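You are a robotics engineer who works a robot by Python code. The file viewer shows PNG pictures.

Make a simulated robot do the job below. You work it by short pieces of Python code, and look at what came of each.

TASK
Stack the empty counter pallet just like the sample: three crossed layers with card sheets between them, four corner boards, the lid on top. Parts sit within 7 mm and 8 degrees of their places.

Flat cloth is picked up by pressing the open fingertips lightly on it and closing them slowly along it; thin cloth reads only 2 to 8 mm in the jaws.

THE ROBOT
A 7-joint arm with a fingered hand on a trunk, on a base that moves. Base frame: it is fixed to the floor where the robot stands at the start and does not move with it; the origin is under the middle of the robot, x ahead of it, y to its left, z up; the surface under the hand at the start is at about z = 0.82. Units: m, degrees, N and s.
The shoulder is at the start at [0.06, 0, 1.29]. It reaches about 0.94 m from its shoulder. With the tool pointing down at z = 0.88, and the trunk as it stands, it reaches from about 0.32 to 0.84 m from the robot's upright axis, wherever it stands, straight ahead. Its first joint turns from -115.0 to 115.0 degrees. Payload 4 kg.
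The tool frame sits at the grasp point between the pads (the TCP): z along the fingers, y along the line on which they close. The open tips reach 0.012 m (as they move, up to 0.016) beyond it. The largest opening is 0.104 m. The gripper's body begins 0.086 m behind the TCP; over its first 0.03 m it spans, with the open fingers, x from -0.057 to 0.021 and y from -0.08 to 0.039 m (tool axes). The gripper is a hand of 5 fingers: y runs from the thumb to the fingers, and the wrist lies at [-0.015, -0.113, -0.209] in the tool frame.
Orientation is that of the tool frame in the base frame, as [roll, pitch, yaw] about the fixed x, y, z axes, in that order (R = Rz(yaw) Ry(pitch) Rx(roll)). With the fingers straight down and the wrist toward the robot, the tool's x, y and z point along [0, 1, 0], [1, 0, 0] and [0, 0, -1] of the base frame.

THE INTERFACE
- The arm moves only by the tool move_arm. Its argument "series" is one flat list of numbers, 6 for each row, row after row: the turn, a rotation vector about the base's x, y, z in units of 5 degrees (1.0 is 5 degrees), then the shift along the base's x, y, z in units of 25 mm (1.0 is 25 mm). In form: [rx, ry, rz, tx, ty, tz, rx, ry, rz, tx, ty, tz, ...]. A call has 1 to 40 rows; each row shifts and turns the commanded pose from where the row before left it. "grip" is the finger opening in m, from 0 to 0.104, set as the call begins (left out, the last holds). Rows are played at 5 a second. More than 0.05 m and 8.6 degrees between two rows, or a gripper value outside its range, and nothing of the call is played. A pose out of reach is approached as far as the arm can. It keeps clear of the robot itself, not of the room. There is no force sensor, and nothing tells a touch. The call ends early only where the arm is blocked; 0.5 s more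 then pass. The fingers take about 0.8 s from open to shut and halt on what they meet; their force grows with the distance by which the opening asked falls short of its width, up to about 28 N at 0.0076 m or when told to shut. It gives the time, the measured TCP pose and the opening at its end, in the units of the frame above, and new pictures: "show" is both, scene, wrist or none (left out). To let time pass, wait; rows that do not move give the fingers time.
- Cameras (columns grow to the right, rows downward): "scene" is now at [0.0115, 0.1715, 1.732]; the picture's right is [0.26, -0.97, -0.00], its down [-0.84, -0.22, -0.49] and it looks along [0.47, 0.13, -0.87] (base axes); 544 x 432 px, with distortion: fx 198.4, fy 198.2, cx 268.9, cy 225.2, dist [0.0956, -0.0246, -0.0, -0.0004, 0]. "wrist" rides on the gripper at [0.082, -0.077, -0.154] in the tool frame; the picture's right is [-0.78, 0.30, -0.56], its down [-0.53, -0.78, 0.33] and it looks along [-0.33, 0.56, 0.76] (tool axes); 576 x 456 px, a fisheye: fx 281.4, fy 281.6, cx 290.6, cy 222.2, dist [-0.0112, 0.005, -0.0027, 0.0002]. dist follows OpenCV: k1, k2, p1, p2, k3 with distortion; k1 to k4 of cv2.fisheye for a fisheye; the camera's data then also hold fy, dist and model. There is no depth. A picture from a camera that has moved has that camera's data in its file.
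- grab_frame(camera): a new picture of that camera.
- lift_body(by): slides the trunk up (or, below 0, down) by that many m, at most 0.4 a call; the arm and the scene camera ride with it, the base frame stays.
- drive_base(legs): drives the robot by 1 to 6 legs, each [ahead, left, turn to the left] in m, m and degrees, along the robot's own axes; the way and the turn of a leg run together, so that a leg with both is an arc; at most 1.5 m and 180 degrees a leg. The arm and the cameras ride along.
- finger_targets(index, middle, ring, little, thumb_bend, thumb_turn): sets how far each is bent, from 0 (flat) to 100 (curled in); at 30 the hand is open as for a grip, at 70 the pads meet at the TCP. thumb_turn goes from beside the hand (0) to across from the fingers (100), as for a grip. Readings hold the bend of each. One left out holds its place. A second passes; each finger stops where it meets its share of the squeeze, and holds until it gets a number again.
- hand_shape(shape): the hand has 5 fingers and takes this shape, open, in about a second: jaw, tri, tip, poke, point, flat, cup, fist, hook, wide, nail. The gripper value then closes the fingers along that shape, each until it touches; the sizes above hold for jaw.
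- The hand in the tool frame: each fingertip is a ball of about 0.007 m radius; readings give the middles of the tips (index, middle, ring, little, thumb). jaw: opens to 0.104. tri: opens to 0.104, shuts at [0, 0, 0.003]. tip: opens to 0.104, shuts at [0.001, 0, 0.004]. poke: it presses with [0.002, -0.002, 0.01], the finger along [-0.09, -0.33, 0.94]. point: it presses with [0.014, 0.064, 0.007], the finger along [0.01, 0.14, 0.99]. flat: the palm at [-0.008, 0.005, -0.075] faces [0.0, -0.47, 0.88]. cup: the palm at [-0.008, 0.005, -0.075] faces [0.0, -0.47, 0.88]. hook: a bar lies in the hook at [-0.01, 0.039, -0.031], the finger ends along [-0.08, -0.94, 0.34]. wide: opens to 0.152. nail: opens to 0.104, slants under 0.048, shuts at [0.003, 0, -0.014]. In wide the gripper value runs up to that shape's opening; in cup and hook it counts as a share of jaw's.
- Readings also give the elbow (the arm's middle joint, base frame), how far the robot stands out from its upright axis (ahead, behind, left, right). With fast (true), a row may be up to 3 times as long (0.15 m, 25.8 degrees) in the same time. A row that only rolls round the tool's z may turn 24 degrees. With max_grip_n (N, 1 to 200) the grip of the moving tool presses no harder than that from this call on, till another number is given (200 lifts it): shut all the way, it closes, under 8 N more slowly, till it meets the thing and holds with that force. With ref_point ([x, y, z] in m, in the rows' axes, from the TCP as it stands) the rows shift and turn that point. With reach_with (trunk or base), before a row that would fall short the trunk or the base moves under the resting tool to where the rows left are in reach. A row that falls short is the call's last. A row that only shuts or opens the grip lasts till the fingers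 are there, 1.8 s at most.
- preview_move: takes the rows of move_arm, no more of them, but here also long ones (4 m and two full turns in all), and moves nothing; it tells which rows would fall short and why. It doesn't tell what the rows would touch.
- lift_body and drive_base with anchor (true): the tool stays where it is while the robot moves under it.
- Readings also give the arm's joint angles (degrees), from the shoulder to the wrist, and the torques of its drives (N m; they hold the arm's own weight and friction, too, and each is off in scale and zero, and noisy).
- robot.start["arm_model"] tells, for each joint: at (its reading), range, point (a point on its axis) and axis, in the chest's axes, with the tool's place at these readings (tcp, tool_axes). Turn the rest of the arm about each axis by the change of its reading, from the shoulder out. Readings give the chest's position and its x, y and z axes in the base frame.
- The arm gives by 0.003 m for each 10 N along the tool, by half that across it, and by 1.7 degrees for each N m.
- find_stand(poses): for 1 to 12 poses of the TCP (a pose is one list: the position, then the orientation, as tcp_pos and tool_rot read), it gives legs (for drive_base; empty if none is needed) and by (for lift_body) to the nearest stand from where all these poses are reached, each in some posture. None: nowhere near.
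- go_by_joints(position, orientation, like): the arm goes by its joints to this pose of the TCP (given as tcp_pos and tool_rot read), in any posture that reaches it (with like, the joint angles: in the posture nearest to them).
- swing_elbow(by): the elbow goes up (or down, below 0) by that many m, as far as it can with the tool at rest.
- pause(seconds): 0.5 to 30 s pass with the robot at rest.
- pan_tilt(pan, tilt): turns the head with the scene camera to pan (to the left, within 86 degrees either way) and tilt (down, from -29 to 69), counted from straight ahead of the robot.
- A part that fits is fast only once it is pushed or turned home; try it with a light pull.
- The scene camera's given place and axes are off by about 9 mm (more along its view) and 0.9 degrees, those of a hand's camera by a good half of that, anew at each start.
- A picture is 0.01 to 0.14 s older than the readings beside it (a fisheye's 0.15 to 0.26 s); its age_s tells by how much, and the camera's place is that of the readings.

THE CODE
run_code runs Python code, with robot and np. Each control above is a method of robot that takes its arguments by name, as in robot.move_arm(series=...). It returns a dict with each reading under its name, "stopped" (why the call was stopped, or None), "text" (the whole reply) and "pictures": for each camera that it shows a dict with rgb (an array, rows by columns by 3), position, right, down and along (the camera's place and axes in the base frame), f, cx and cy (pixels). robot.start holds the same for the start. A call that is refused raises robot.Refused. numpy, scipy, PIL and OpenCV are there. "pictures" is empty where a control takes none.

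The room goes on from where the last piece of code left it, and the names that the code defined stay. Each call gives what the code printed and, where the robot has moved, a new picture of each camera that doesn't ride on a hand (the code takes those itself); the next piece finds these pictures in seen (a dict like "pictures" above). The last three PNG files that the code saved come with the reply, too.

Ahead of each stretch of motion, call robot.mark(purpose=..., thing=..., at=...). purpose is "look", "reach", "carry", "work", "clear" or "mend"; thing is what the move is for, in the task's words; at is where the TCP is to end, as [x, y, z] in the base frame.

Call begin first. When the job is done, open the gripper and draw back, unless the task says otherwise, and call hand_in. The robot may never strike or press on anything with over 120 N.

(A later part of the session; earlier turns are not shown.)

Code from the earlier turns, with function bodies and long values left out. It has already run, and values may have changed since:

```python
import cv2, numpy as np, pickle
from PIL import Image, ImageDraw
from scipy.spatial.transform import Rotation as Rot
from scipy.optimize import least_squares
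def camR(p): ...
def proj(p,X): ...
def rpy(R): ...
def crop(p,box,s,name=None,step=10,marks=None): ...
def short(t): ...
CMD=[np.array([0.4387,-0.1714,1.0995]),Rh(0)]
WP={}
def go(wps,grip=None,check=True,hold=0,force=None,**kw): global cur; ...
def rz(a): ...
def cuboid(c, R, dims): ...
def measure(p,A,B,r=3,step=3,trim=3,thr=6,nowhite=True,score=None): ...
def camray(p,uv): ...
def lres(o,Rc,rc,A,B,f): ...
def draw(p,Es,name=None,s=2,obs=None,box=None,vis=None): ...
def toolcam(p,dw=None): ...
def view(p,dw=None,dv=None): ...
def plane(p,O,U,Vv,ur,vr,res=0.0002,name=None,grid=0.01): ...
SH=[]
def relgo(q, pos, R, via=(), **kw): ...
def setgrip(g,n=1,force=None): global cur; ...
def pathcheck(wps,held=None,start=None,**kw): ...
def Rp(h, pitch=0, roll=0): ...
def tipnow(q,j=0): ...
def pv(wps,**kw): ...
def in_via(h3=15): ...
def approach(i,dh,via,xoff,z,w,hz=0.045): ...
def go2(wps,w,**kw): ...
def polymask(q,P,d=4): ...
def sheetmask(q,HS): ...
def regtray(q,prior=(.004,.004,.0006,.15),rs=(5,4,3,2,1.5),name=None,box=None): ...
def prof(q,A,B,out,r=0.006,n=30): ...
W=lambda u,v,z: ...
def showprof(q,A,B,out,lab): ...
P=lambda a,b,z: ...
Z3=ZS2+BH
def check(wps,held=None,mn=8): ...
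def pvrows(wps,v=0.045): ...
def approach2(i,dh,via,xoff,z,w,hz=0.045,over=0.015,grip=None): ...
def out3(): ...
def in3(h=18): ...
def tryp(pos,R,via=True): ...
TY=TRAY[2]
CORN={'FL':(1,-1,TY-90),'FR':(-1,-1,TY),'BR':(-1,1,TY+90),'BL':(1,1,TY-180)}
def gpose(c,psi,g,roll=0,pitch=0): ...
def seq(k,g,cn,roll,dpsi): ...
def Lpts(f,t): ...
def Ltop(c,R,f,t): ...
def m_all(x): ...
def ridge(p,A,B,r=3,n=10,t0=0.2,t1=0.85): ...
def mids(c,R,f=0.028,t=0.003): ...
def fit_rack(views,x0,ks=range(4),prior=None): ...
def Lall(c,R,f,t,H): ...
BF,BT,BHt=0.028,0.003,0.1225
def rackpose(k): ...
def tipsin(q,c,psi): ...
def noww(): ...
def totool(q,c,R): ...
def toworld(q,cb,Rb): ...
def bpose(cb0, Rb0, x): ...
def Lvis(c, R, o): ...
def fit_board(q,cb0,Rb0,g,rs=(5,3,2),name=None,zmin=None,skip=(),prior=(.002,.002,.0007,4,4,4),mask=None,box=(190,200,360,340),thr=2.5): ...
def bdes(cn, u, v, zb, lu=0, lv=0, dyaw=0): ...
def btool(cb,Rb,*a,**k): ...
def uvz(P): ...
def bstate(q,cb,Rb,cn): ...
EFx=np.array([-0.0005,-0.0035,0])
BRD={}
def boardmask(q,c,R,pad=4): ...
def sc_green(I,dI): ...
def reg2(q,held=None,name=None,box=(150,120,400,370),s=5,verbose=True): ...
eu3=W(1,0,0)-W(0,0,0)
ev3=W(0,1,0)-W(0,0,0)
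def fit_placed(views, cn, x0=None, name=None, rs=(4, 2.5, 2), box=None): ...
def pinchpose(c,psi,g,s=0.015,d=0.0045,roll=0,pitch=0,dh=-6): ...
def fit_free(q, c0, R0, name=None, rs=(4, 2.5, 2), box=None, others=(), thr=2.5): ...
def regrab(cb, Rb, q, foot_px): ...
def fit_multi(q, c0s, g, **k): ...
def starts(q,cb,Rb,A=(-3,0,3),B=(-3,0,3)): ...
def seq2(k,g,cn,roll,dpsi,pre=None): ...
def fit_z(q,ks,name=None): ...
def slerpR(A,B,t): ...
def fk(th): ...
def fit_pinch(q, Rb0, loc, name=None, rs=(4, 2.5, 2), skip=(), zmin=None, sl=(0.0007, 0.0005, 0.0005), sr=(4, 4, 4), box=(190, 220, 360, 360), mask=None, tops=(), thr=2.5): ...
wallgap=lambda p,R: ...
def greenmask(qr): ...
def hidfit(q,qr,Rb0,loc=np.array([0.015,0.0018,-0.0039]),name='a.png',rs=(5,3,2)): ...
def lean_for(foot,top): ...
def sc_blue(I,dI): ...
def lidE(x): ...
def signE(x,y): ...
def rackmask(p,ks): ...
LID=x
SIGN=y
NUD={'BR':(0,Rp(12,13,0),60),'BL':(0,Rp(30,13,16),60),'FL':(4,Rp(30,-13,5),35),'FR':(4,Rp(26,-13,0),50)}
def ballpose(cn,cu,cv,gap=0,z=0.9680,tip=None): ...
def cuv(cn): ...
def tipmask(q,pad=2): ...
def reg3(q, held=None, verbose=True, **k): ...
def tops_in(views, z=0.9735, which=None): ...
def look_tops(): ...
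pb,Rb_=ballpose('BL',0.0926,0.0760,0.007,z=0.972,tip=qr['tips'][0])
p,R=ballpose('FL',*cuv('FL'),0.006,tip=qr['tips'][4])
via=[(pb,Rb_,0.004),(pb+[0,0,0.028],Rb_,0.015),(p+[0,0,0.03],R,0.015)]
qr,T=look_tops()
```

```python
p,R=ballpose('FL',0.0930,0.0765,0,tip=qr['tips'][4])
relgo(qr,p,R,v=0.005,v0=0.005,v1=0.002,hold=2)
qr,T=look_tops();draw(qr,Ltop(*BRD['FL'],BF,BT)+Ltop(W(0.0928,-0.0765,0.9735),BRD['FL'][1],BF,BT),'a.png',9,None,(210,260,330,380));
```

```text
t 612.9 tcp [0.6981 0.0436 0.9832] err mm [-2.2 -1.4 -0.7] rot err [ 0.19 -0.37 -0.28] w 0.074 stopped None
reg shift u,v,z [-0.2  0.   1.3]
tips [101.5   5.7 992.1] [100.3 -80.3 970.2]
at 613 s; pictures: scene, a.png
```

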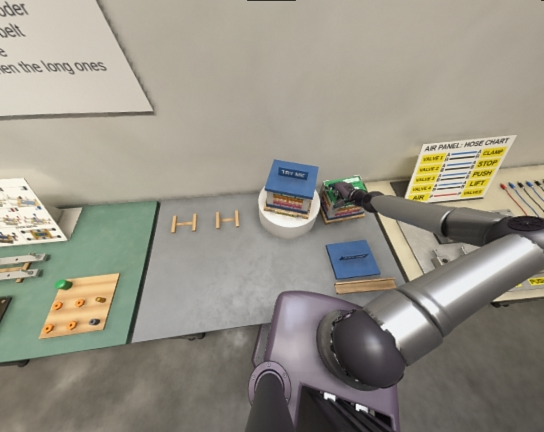

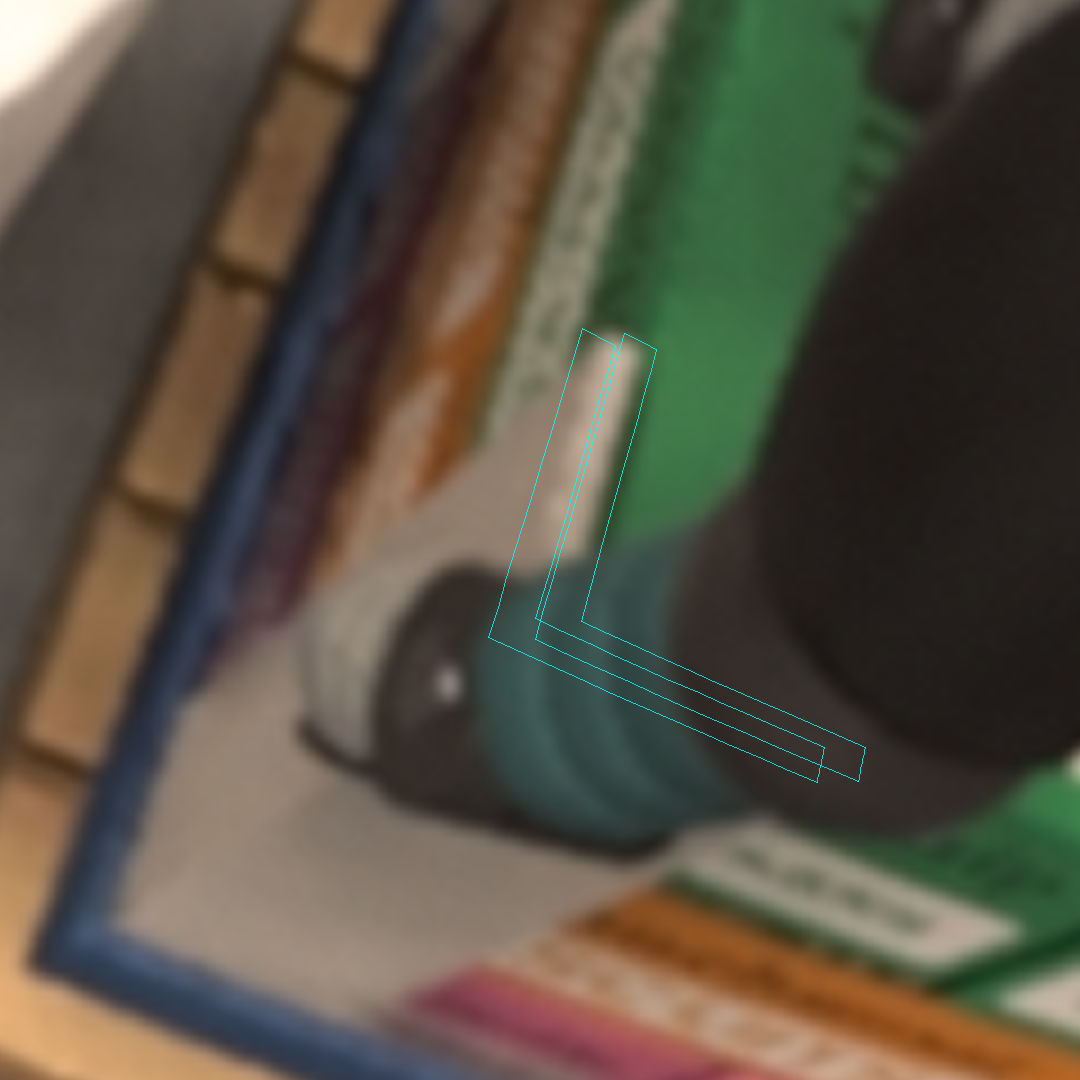

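```python
go([(CMD[0]-0.0017*eu3-[0,0,0.001],CMD[1])],v=0.002,v0=0.002,v1=0.002,hold=2)
qr,T=look_tops();draw(qr,Ltop(*BRD['FL'],BF,BT)+Ltop(W(0.0928,-0.0765,0.9735),BRD['FL'][1],BF,BT),'b.png',9,None,(210,260,330,380))
BRD['FL']=(W(0.0932,-0.0767,0.9735),BRD['FL'][1])
pb,Rb_=ballpose('FL',0.0930,0.0765,0.007,z=0.972,tip=qr['tips'][4])
p,R=ballpose('FR',*cuv('FR'),0.006,tip=qr['tips'][4])
via=[(pb,Rb_,0.004),(pb+[0,0,0.026],Rb_,0.015),(p+[0,0,0.03],R,0.015)]
robot.mark(purpose='work',thing='corner board',at=[float(a) for a in p])
relgo(qr,p,R,via=via,v=0.03,v0=0.006,v1=0.004,acc=0.006,hold=2)
qr,T=look_tops();draw(qr,sum([Ltop(*T[k],BF,BT) for k in T],[]),'a.png',4,None,(20,100,370,420));
```

```text
t 614.0 tcp [0.7004 0.0424 0.9838] err mm [-0.7 -1.1  0.9] rot err [ 0.14 -0.29 -0.27] w 0.0734 stopped None
reg shift u,v,z [ 0.3 -0.3  0.2]
tips [100.    6.7 990.4] [ 97.7 -79.8 966.8]
t 617.3 tcp [ 0.7779 -0.146   0.9846] err mm [-1.8 -4.2  0.5] rot err [ 0.49 -0.55  0.18] w 0.0752 stopped None
reg shift u,v,z [-0.3 -0.4  0.5]
FL [ 93.7 -77. ] yaw 0.1 [(0, 10), (1, 10)]
FR [-92.2 -80.9] yaw -0.8 [(0, 10), (1, 10)]
BL [93.6 78.3] yaw -0.0 [(0, 10), (1, 10)]
BR [-93.5  78. ] yaw -0.0 [(0, 10), (1, 10)]
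tips [-104.8   -6.9  992.7] [-104.5  -93.3  968.4]
at 617 s; pictures: scene, b.png, a.png
```

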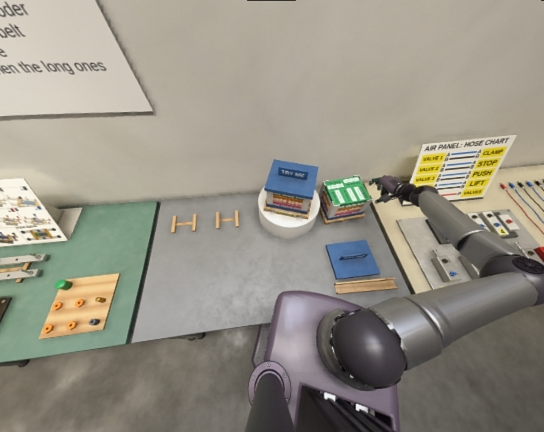

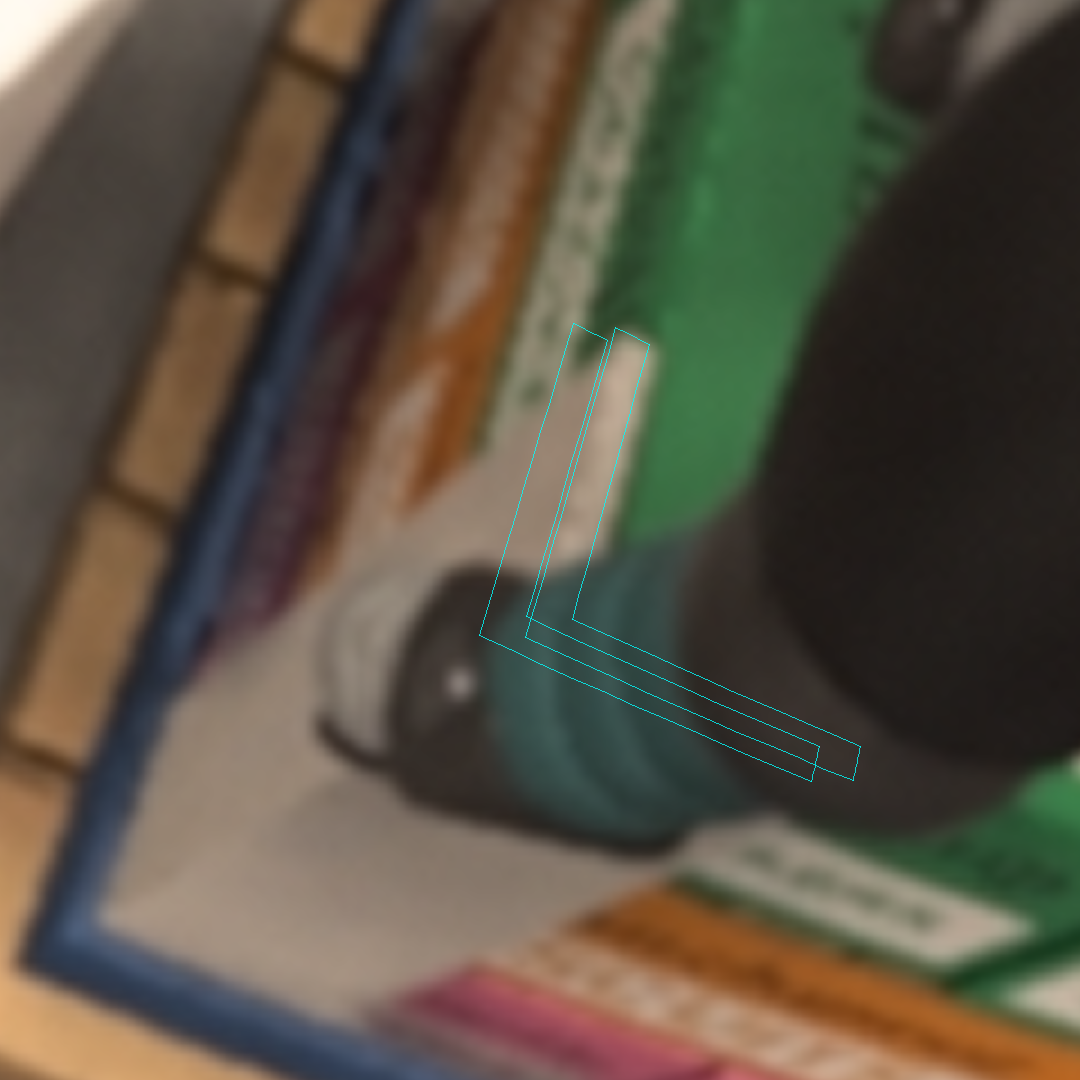

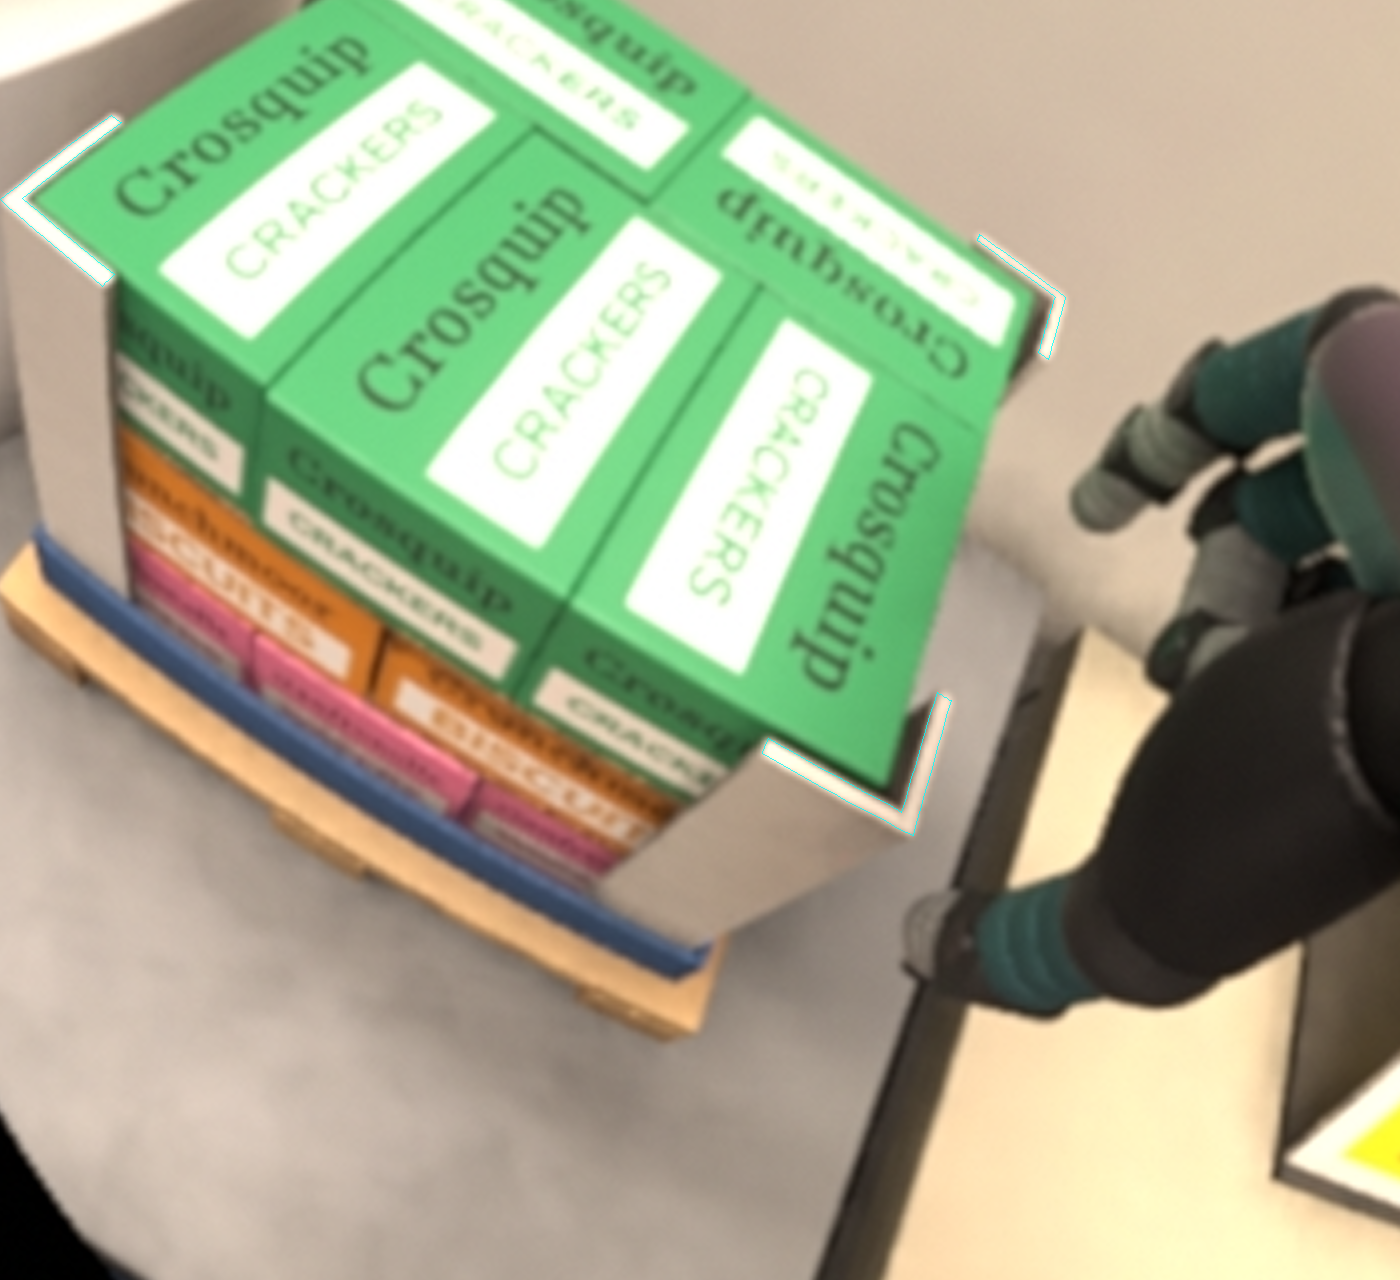

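```python
p,R=ballpose('FR',0.0910,0.0772,0,tip=qr['tips'][4])
relgo(qr,p,R,v=0.005,v0=0.005,v1=0.002,hold=2)
qr,T=look_tops();draw(qr,sum([Ltop(*T[k],BF,BT) for k in T],[]),'a.png',4,None,(20,100,370,420));
```

```text
t 619.4 tcp [ 0.7846 -0.1311  0.9849] err mm [-0.9 -2.1  1.4] rot err [ 0.14 -0.39 -0.  ] w 0.0767 stopped None
reg shift u,v,z [-0.6 -0.3 -0.9]
FL [ 93.5 -76.8] yaw 0.1 [(0, 10), (1, 10)]
FR [-94.1 -79.7] yaw -0.0 [(1, 7)]
BL [93.5 77.4] yaw -0.0 [(0, 10), (1, 10)]
BR [-93.5  77.2] yaw -0.2 [(0, 10), (1, 10)]
tips [-95.3   5.8 991.4] [-94.6 -80.8 967.9]
at 619 s; pictures: scene, a.png
```

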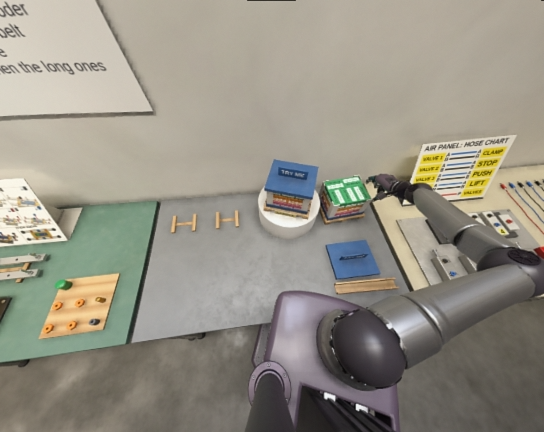

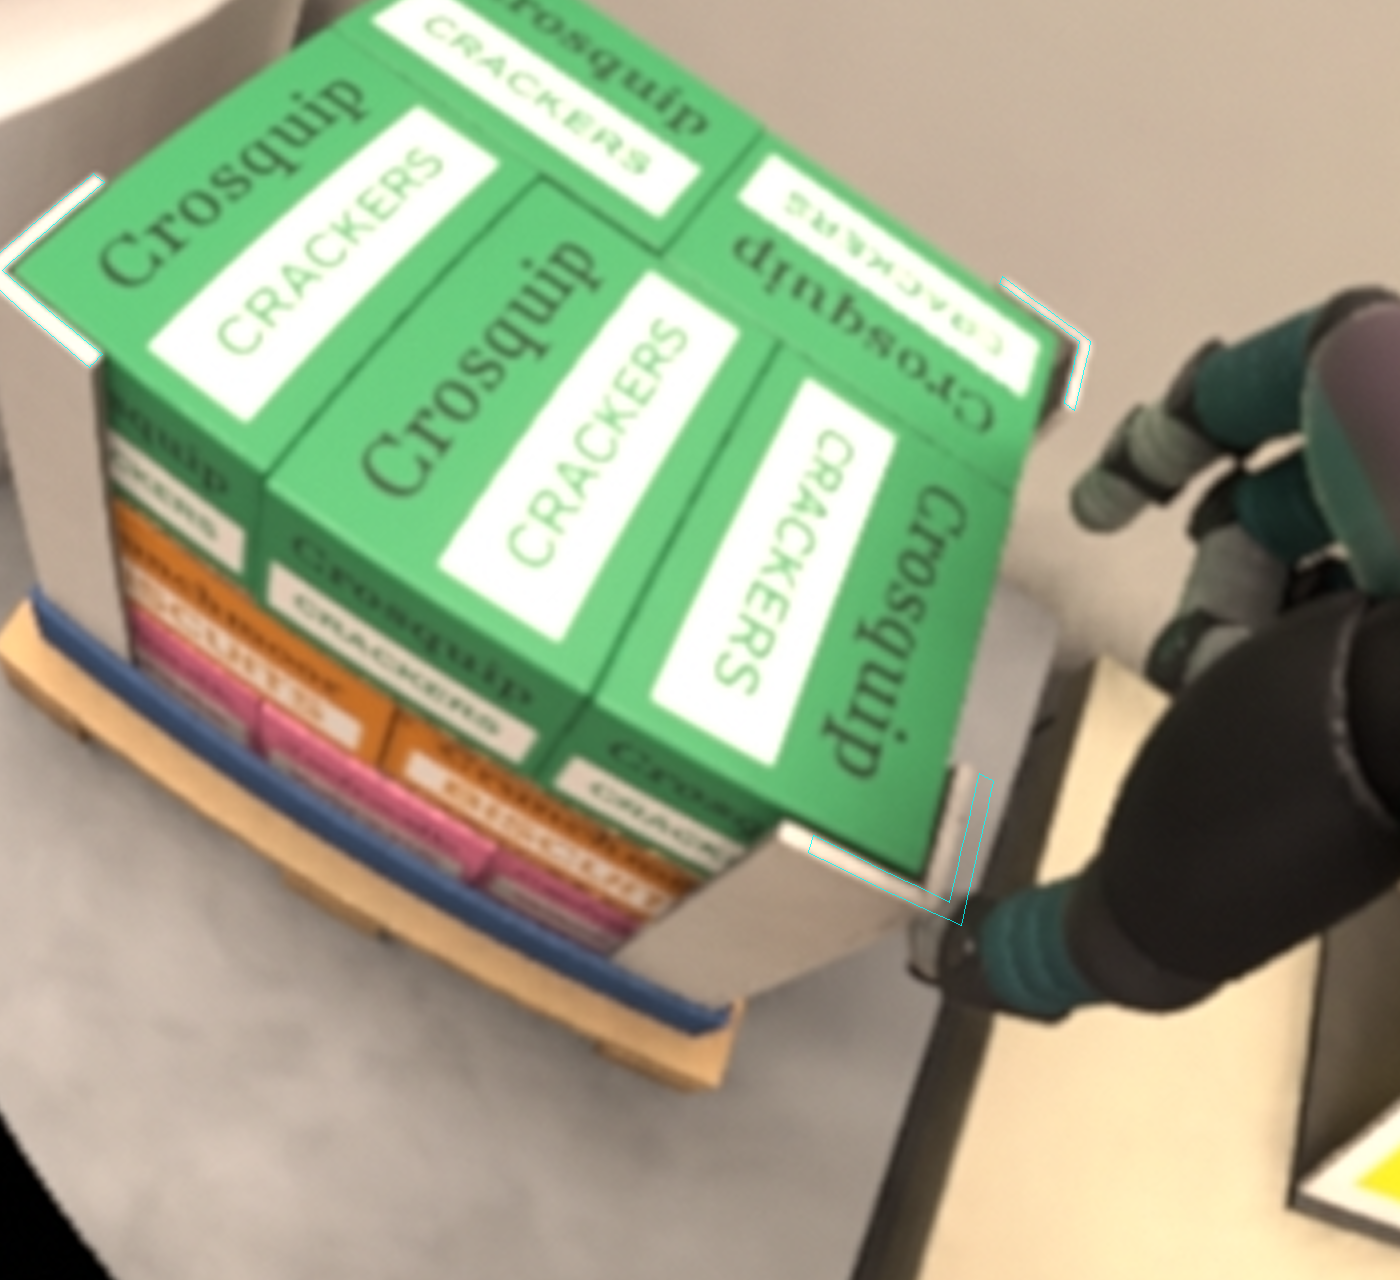

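```python
R=NUD['FR'][1];tp=qr['tips'][4];P=lambda u,v,z=0.968:W(u,v,z)-R@tp
relgo(qr,P(-0.080,-0.0842),R,via=[(P(-0.096,-0.090),R,0.003),(P(-0.080,-0.091),R,0.003)],v=0.005,v0=0.004,v1=0.002,hold=2)
BRD['FR']=(W(-0.091,-0.078,0.9735),BRD['FR'][1])
qr,T=look_tops();draw(qr,sum([Ltop(*T[k],BF,BT) for k in T],[]),'a.png',4,None,(20,100,370,420));
```

```text
t 621.3 tcp [ 0.7758 -0.1202  0.9833] err mm [-0.  -2.9 -0.5] rot err [-0.19 -0.33 -0.27] w 0.0749 stopped None
reg shift u,v,z [ 0.1 -1.  -0.2]
FL [ 93.  -76.9] yaw 0.1 [(0, 10), (1, 10)]
BL [94.4 76.6] yaw 0.2 [(0, 10), (1, 10)]
BR [-93.2  76.5] yaw -0.1 [(0, 10), (1, 9)]
tips [-81.    2.2 989.9] [-80.7 -85.1 968. ]
at 621 s; pictures: scene, a.png
```

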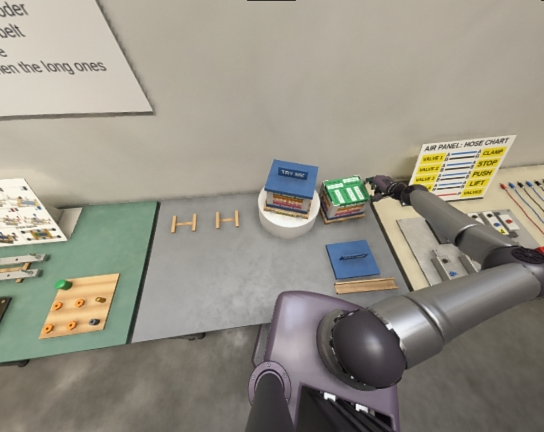

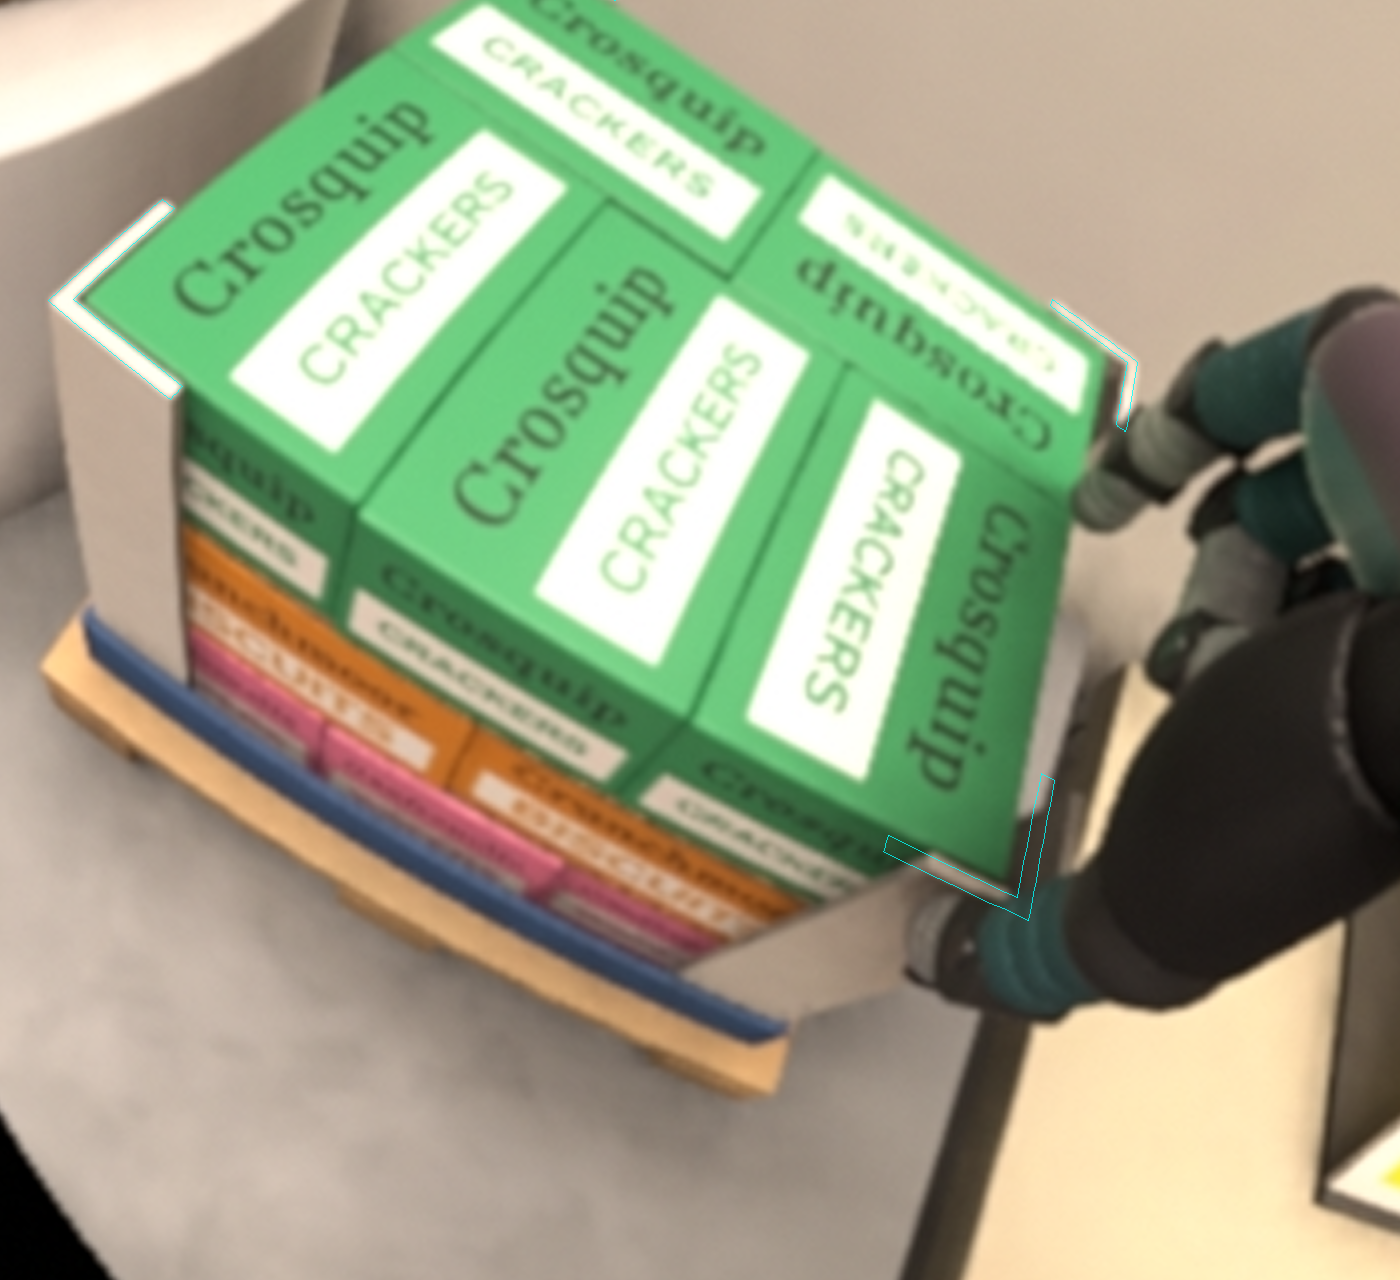

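```python
A=plane(qr,W(0,0,0.9735),-eu3,ev3,(0.04,0.125),(-0.1,-0.03),res=0.00012,grid=0.005)
pprev=view(WP[list(WP)[-2]]);pprev['open']=False;pprev.pop('mask',None);pprev=reg3(pprev)
B=plane(pprev,W(0,0,0.9735),-eu3,ev3,(0.04,0.125),(-0.1,-0.03),res=0.00012,grid=0.005)
Image.fromarray(np.hstack([B,A])).save('a.png');crop(qr,(170,270,310,380),9,'b.png');
```

```text
reg shift u,v,z [-0.6 -0.4 -0.8]
at 621 s; pictures: a.png, b.png
```

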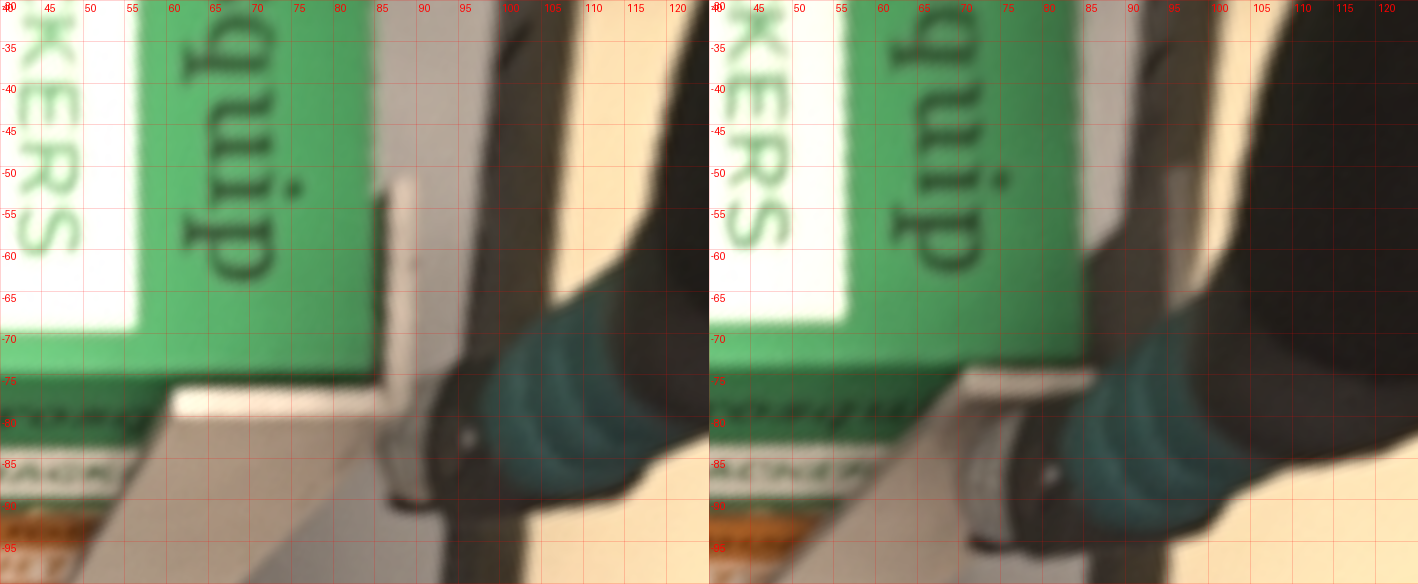

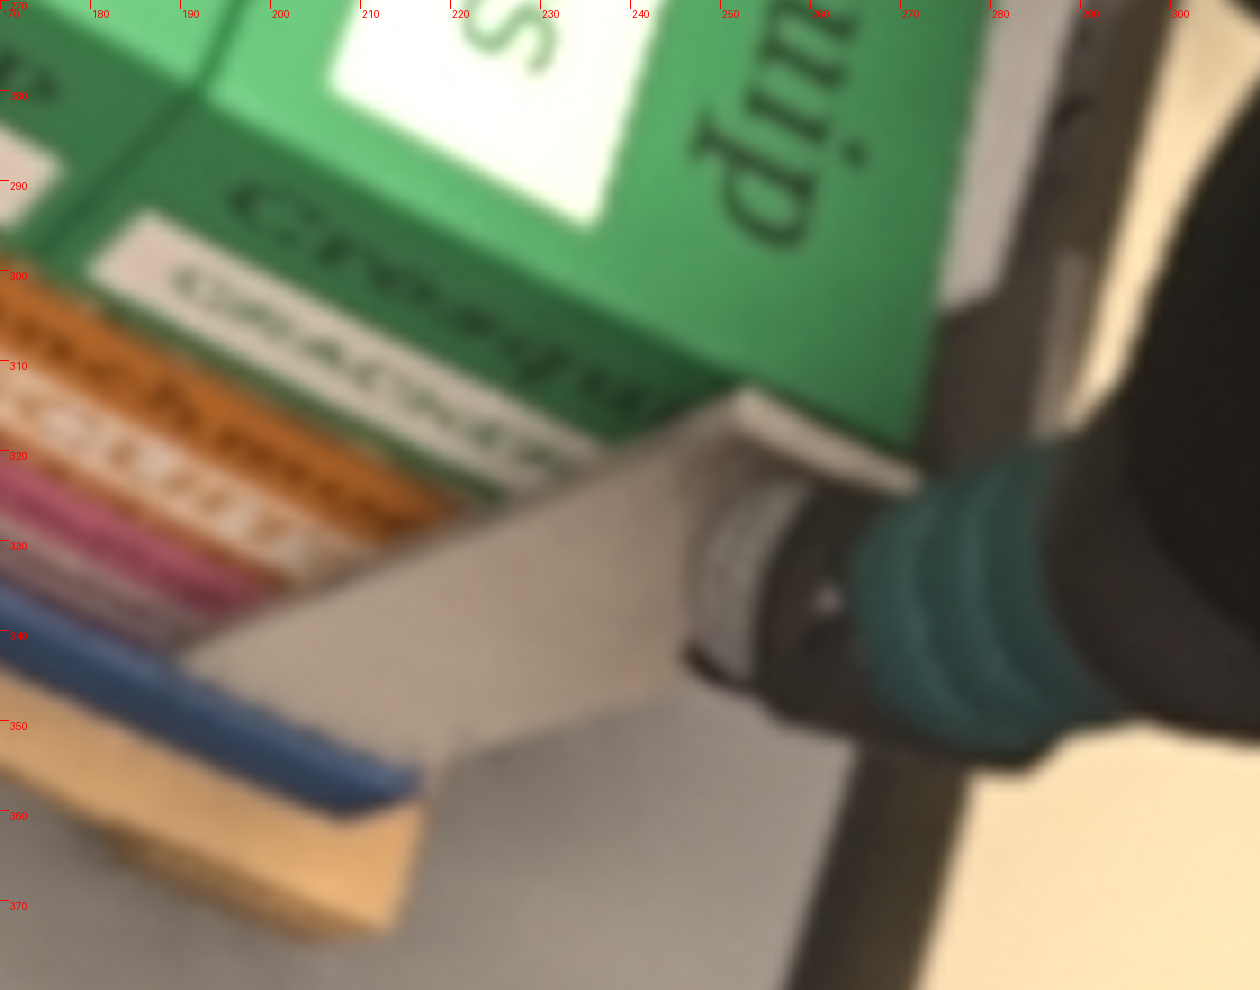

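```python
robot.mark(purpose='mend',thing='corner board',at=[float(a) for a in P(-0.100,-0.068)])
tp=qr['tips'][4]
relgo(qr,P(-0.111,-0.070),R,via=[(P(-0.080,-0.093),R,0.003),(P(-0.111,-0.093),R,0.008)],v=0.008,v0=0.004,v1=0.004,hold=2)
BRD['FR']=(W(-0.095,-0.078,0.9735),BRD['FR'][1])
qr,T=look_tops();plane(qr,W(0,0,0.9735),-eu3,ev3,(0.04,0.125),(-0.1,-0.03),res=0.0001,grid=0.005,name='a.png');
```

```text
t 623.6 tcp [ 0.8032 -0.1406  0.9833] err mm [ 0.5 -2.9 -0.7] rot err [ 0.19 -0.3   0.11] w 0.0739 stopped None
reg shift u,v,z [ 0.  -1.1  0.6]
FL [ 93.1 -76.5] yaw -0.0 [(0, 5), (1, 7)]
FR [-92.9 -78.4] yaw -0.0 [(0, 10), (1, 10)]
BL [93.9 77.2] yaw 0.1 [(0, 10), (1, 10)]
BR [-93.9  76.5] yaw 0.0 [(0, 10), (1, 10)]
tips [-111.    17.   991.5] [-109.8  -70.   969. ]
at 624 s; pictures: scene, a.png
```

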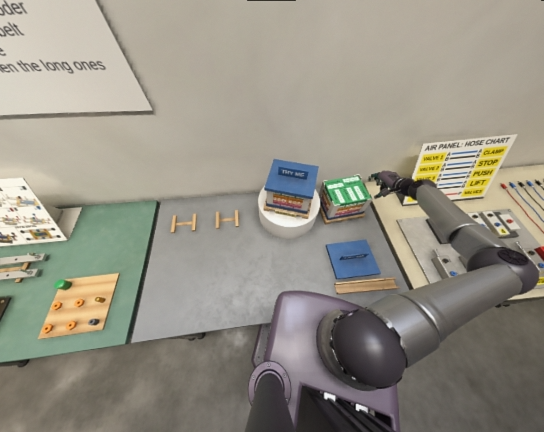

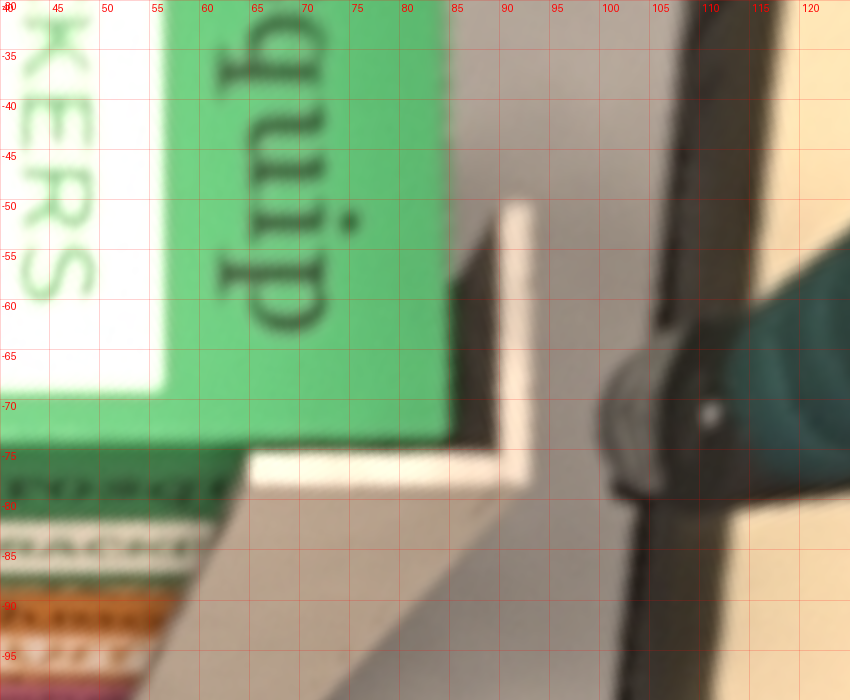

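```python
for cn in BRD: BRD[cn]=T[cn]
LC=LID[:3].copy();LY=LID[3];RL=Rp(LY,0,-18)
pg=LC+[0,0,0.028]
w=[(CMD[0]-0.008*eu3+[0,0,0.035],CMD[1],0.02),(np.array([0.60,-0.135,1.0]),slerpR(CMD[1],RL,0.7),0.05),(pg+[0,0,0.06]-EFx,RL)]
pf=W(0,0,Z3+0.031);Rf=Rp(TY,0,-18)
print(pathcheck(w),short(pv(w+[(pg,RL),(pg+[0,0,0.17],RL),(pf+[0,0,0.03],Rf),(pf,Rf)])),pathcheck([(pf,Rf)],start=(pf+[0,0,0.03],Rf)))
robot.mark(purpose='reach',thing='lid',at=[float(a) for a in pg])
go(w)
cur=robot.hand_shape(shape='tri');print(cur['bend'],cur['fingertips'],cur['gripper_width'])
go([(pg+[0,0,0.036]-EFx,RL)],grip=0.03,v=0.008,v0=0.008,v1=0.006,hold=3)
q=noww();print(q['tips']);draw(q,lidE(LID)+signE(LID,SIGN),'a.png',2);
```

```text
{'boards': 31, 'sign': 53, 'sample': 160, 'ssign': 231, 'pedestal': 153, 'wall': 98} every row is in reach |  {'boards': 326, 'sign': 245, 'sample': 47, 'ssign': 89, 'pedestal': 123, 'wall': 82}
t 627.1 tcp [ 0.4922 -0.1154  0.923 ] err mm [-0.2 -2.5 -0.4] rot err [ 0.27 -0.4  -0.04] w 0.0739 stopped None
[31.0, 34.0, 95.0, 96.0, 30.0, 97.0] [[0.0083, 0.0579, 0.0029], [-0.0085, 0.0532, 0.0035], [-0.0257, -0.0075, -0.0544], [-0.0366, -0.0081, -0.0618], [0.0003, -0.0588, 0.0023]] 0.0998
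t 629.7 tcp [ 0.4924 -0.1156  0.8988] err mm [-0.  -2.7 -0.6] rot err [ 0.18 -0.44 -0.04] w 0.0299 stopped None
[[ 0.0085  0.0199  0.0027]
 [-0.0097  0.0195  0.003 ]
 [-0.0252 -0.0073 -0.0556]
 [-0.0366 -0.0081 -0.0618]
 [ 0.0002 -0.0212  0.0021]]
at 630 s; pictures: scene, a.png
```

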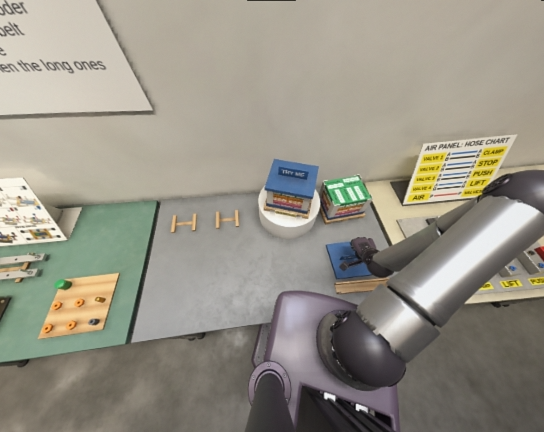

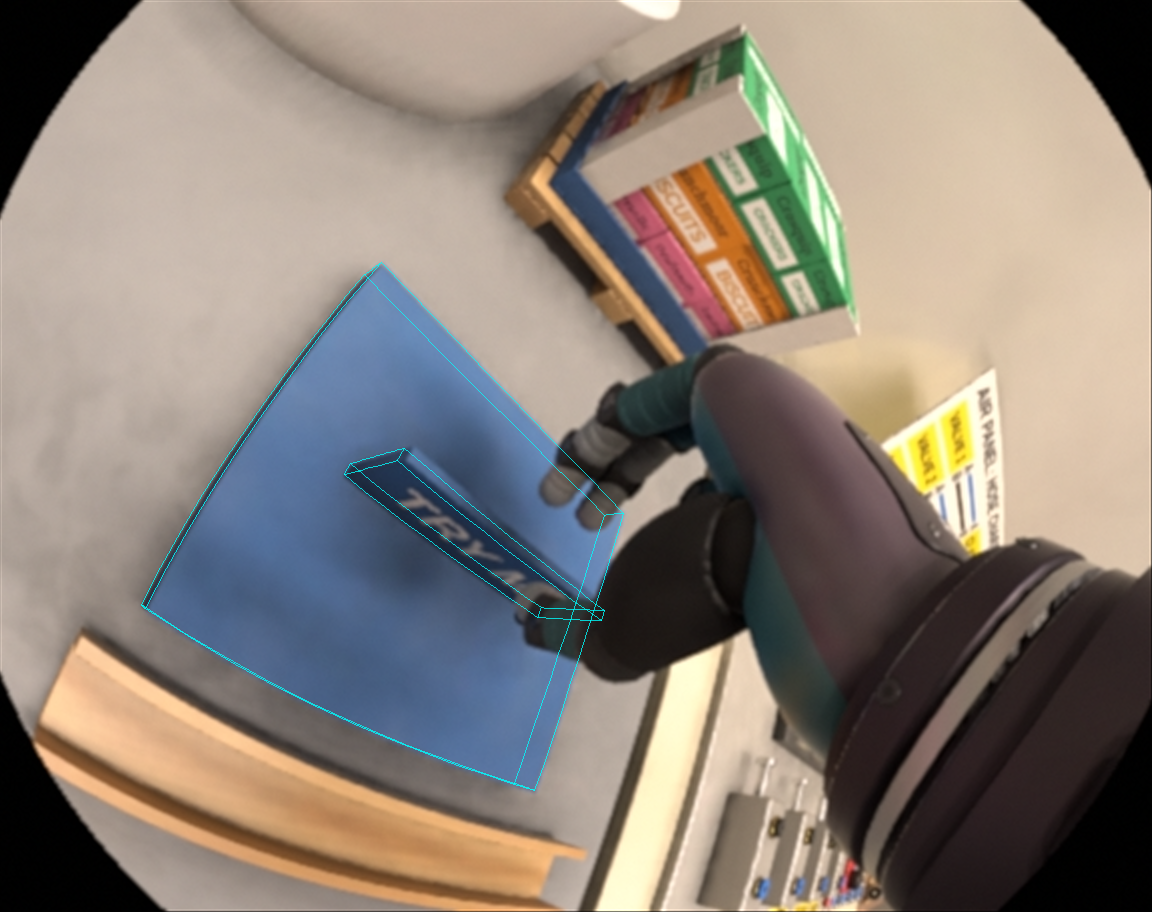

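```python
def trimask(q,pad=3):
    m=tipmask(q,pad);t=toolcam(q);I=lambda p:tuple(int(a) for a in np.round(proj(t,np.array(p))))
    cv2.line(m,I(q['tips'][1]),(345,215),0,24+2*pad);cv2.circle(m,(335,250),18,0,-1);return m
def fit_lid(q,c0,R0,name=None,rs=(5,3,2),prior=(.004,.004,.002,3,3,3),sign=True,mask=None,box=(40,100,350,420)):
    # 6-dof fit of the lid's top outline (and the foot of its sign) in the frame of the view q
    p=dict(q);p['mask']=trimask(q) if mask is None else trimask(q)*mask;x=np.zeros(6)
    pose=lambda y:(c0+y[:3],R0@Rot.from_rotvec(y[3:],degrees=True).as_matrix())
    def mod(y):
        c,R=pose(y);E=cuboid(c,R,(LID[4],LID[5],0.016))[:8]
        return E+cuboid(c+R[:,2]*SH,R,(0.004,0.12,SH))
    for r in rs:
        E=mod(x);obs=[]
        for k,e in enumerate(E):
            v=p['position']-(e[0]+e[1])/2;v/=np.linalg.norm(v);b=v@e[3]
            if k<4:
                if b>0.02 and b<0.12: continue
                uv=measure(p,e[0],e[1],r=r,nowhite=False,thr=4,score=sc_blue if b<0.02 else None)
            elif k<8:
                if b<0.02: continue
                uv=measure(p,e[0],e[1],r=r,nowhite=False,thr=4,score=sc_blue)
            elif sign and k in (9,13): uv=measure(p,e[0],e[1],r=min(r,2.5),nowhite=False,thr=4)
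            else: continue
            if len(uv)>3: obs.append((p,k,camray(p,uv),uv))
        res=lambda y:(lambda E:[lres(p['position'],camR(p),rc,E[k][0],E[k][1],p['f']) for _,k,rc,uv in obs])(mod(y))
        c2=max(0.4,r/3)**2
        s=least_squares(lambda y:np.concatenate([np.sign(e)*np.sqrt(c2*np.log1p(e*e/c2))/(0.2 if o[1]<8 else 0.6)/np.sqrt(max(1,len(e)/5)) for o,e in zip(obs,res(y))]+[y/np.array(prior)]),x,x_scale=[.001]*3+[1]*3);x=s.x
    print('lid',np.round(x*[1e3,1e3,1e3,1,1,1],2),'sd',np.round(np.sqrt(np.diag(np.linalg.inv(s.jac.T@s.jac)))*[1e3,1e3,1e3,1,1,1],2),' '.join('%d:%d/%.1f'%(o[1],len(e),np.median(e)) for o,e in zip(obs,res(x))))
    if name: draw(p,mod(x),name,4,obs,box)
    return pose(x)
SH=0.045
cl,Rl=fit_lid(q,LC,rz(LY),'a.png');print(np.round(cl,4),np.round(rpy(Rl),2))
```

```text
lid [-0.32 -0.71 -0.13 -0.21 -0.37 -0.11] sd [0.08 0.08 0.14 0.11 0.12 0.06] 0:67/0.4 1:69/0.0 2:21/-0.0 3:38/0.0 4:64/-1.0 9:25/-0.1 13:31/0.1
[ 0.4916 -0.1171  0.8353] [-0.21 -0.37 22.18]
at 630 s; pictures: a.png
```

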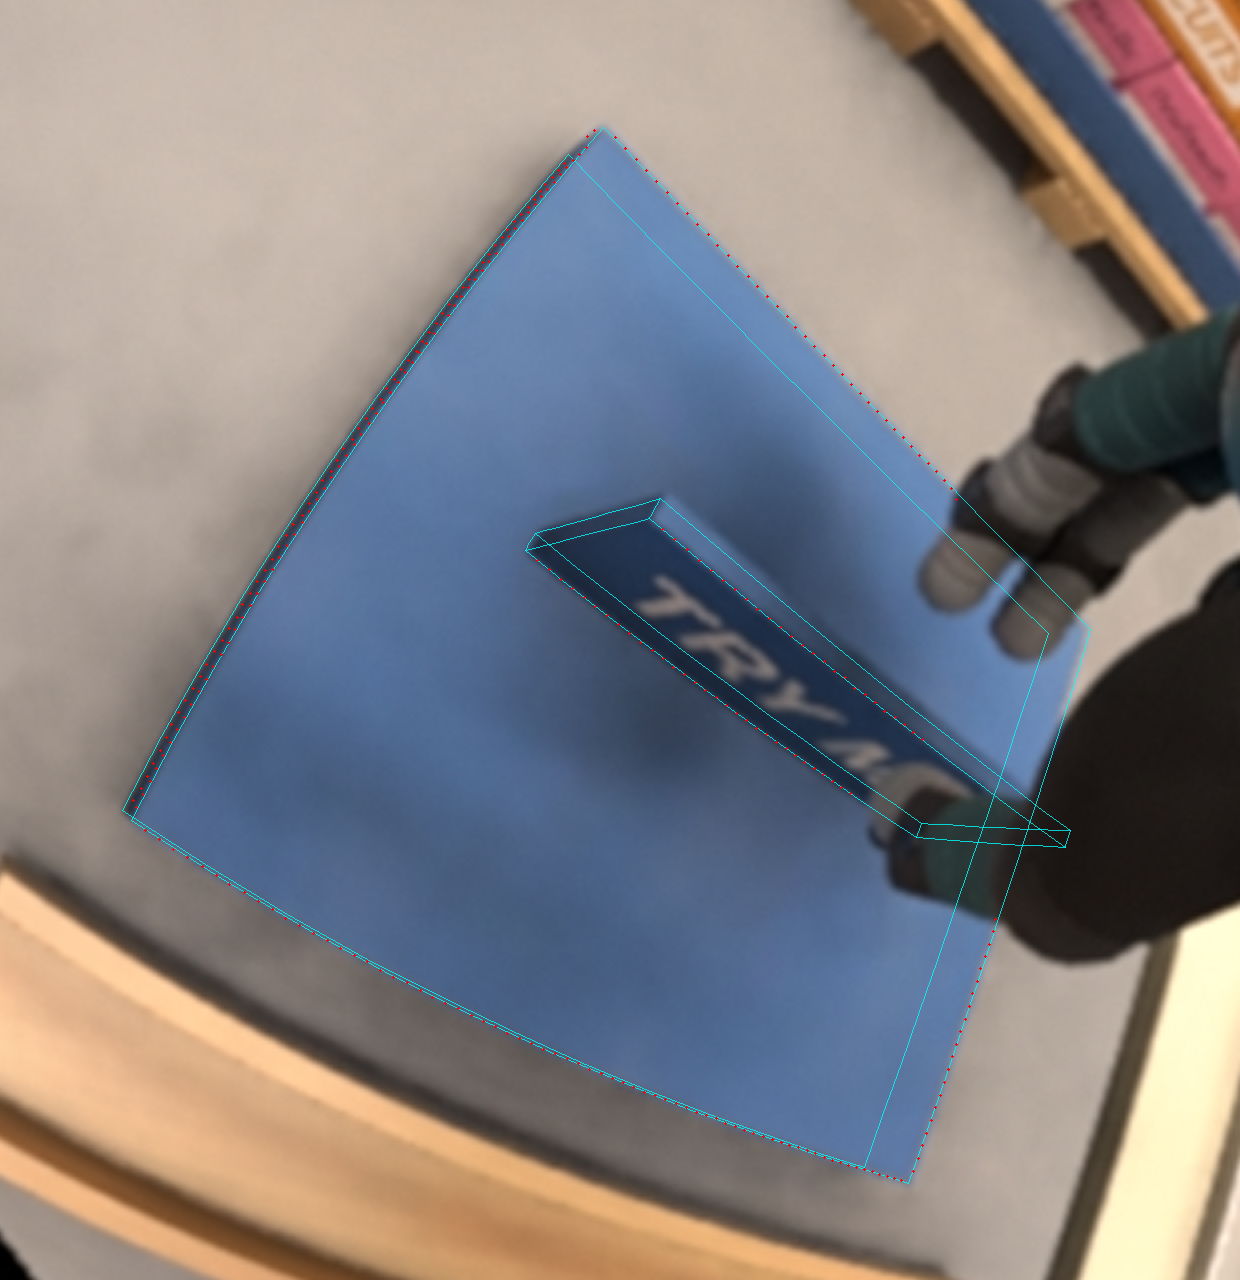

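```python
Rg=rz(rpy(Rl)[2]-LY)@RL
pg=np.r_[cl[:2],LC[2]+0.030]-Rg@np.array([0,-0.0008,0.003])
relgo(q,pg,Rg,v=0.012,v0=0.008,v1=0.004,hold=2)
q=noww();print(np.round(((q['tt']+q['tips'][[0,1,4]]@q['tR'].T)-cl)@Rl*1000,1))
setgrip(0.0,n=1,force=11);cur=robot.move_arm(series=[0.]*6)
q=noww();qg=q;cl2,Rl2=fit_lid(q,cl,Rl,'a.png');print(np.round(((q['tt']+q['tips'][[0,1,4]]@q['tR'].T)-cl2)@Rl2*1000,1),cur['gripper_width'])
```

```text
t 631.2 tcp [ 0.4926 -0.1169  0.8687] err mm [ 0.3 -3.7 -1. ] rot err [ 0.41 -0.41 -0.02] w 0.0318 stopped None
[[ 23.1   7.6  26. ]
 [ 24.4  -9.6  31.4]
 [-21.4  -1.3  30. ]]
t 633.7 tcp [ 0.4926 -0.1167  0.8686] err mm [ 0.3 -3.5 -1.1] rot err [ 0.41 -0.41 -0.02] w 0.0037 stopped None
[70.0, 71.0, 100.0, 100.0, 67.0, 100.0] [[0.0075, 0.0059, 0.0047], [-0.0093, 0.0054, 0.0028], [-0.0251, -0.0074, -0.0611], [-0.0357, -0.0074, -0.0672], [-0.0002, -0.0095, 0.0021]]
lid [-0.31 -0.35  0.67  0.09  0.1  -2.43] sd [0.07 0.07 0.11 0.09 0.09 0.05] 0:75/0.4 1:76/-0.0 2:25/-0.0 3:35/0.0 4:69/-1.2 9:10/-0.0 13:26/0.1
[[ 7.8  8.3 25.7]
 [ 8.3 -8.9 32.3]
 [-7.  -0.6 30.3]] 0.0037
at 634 s; pictures: scene, a.png
```

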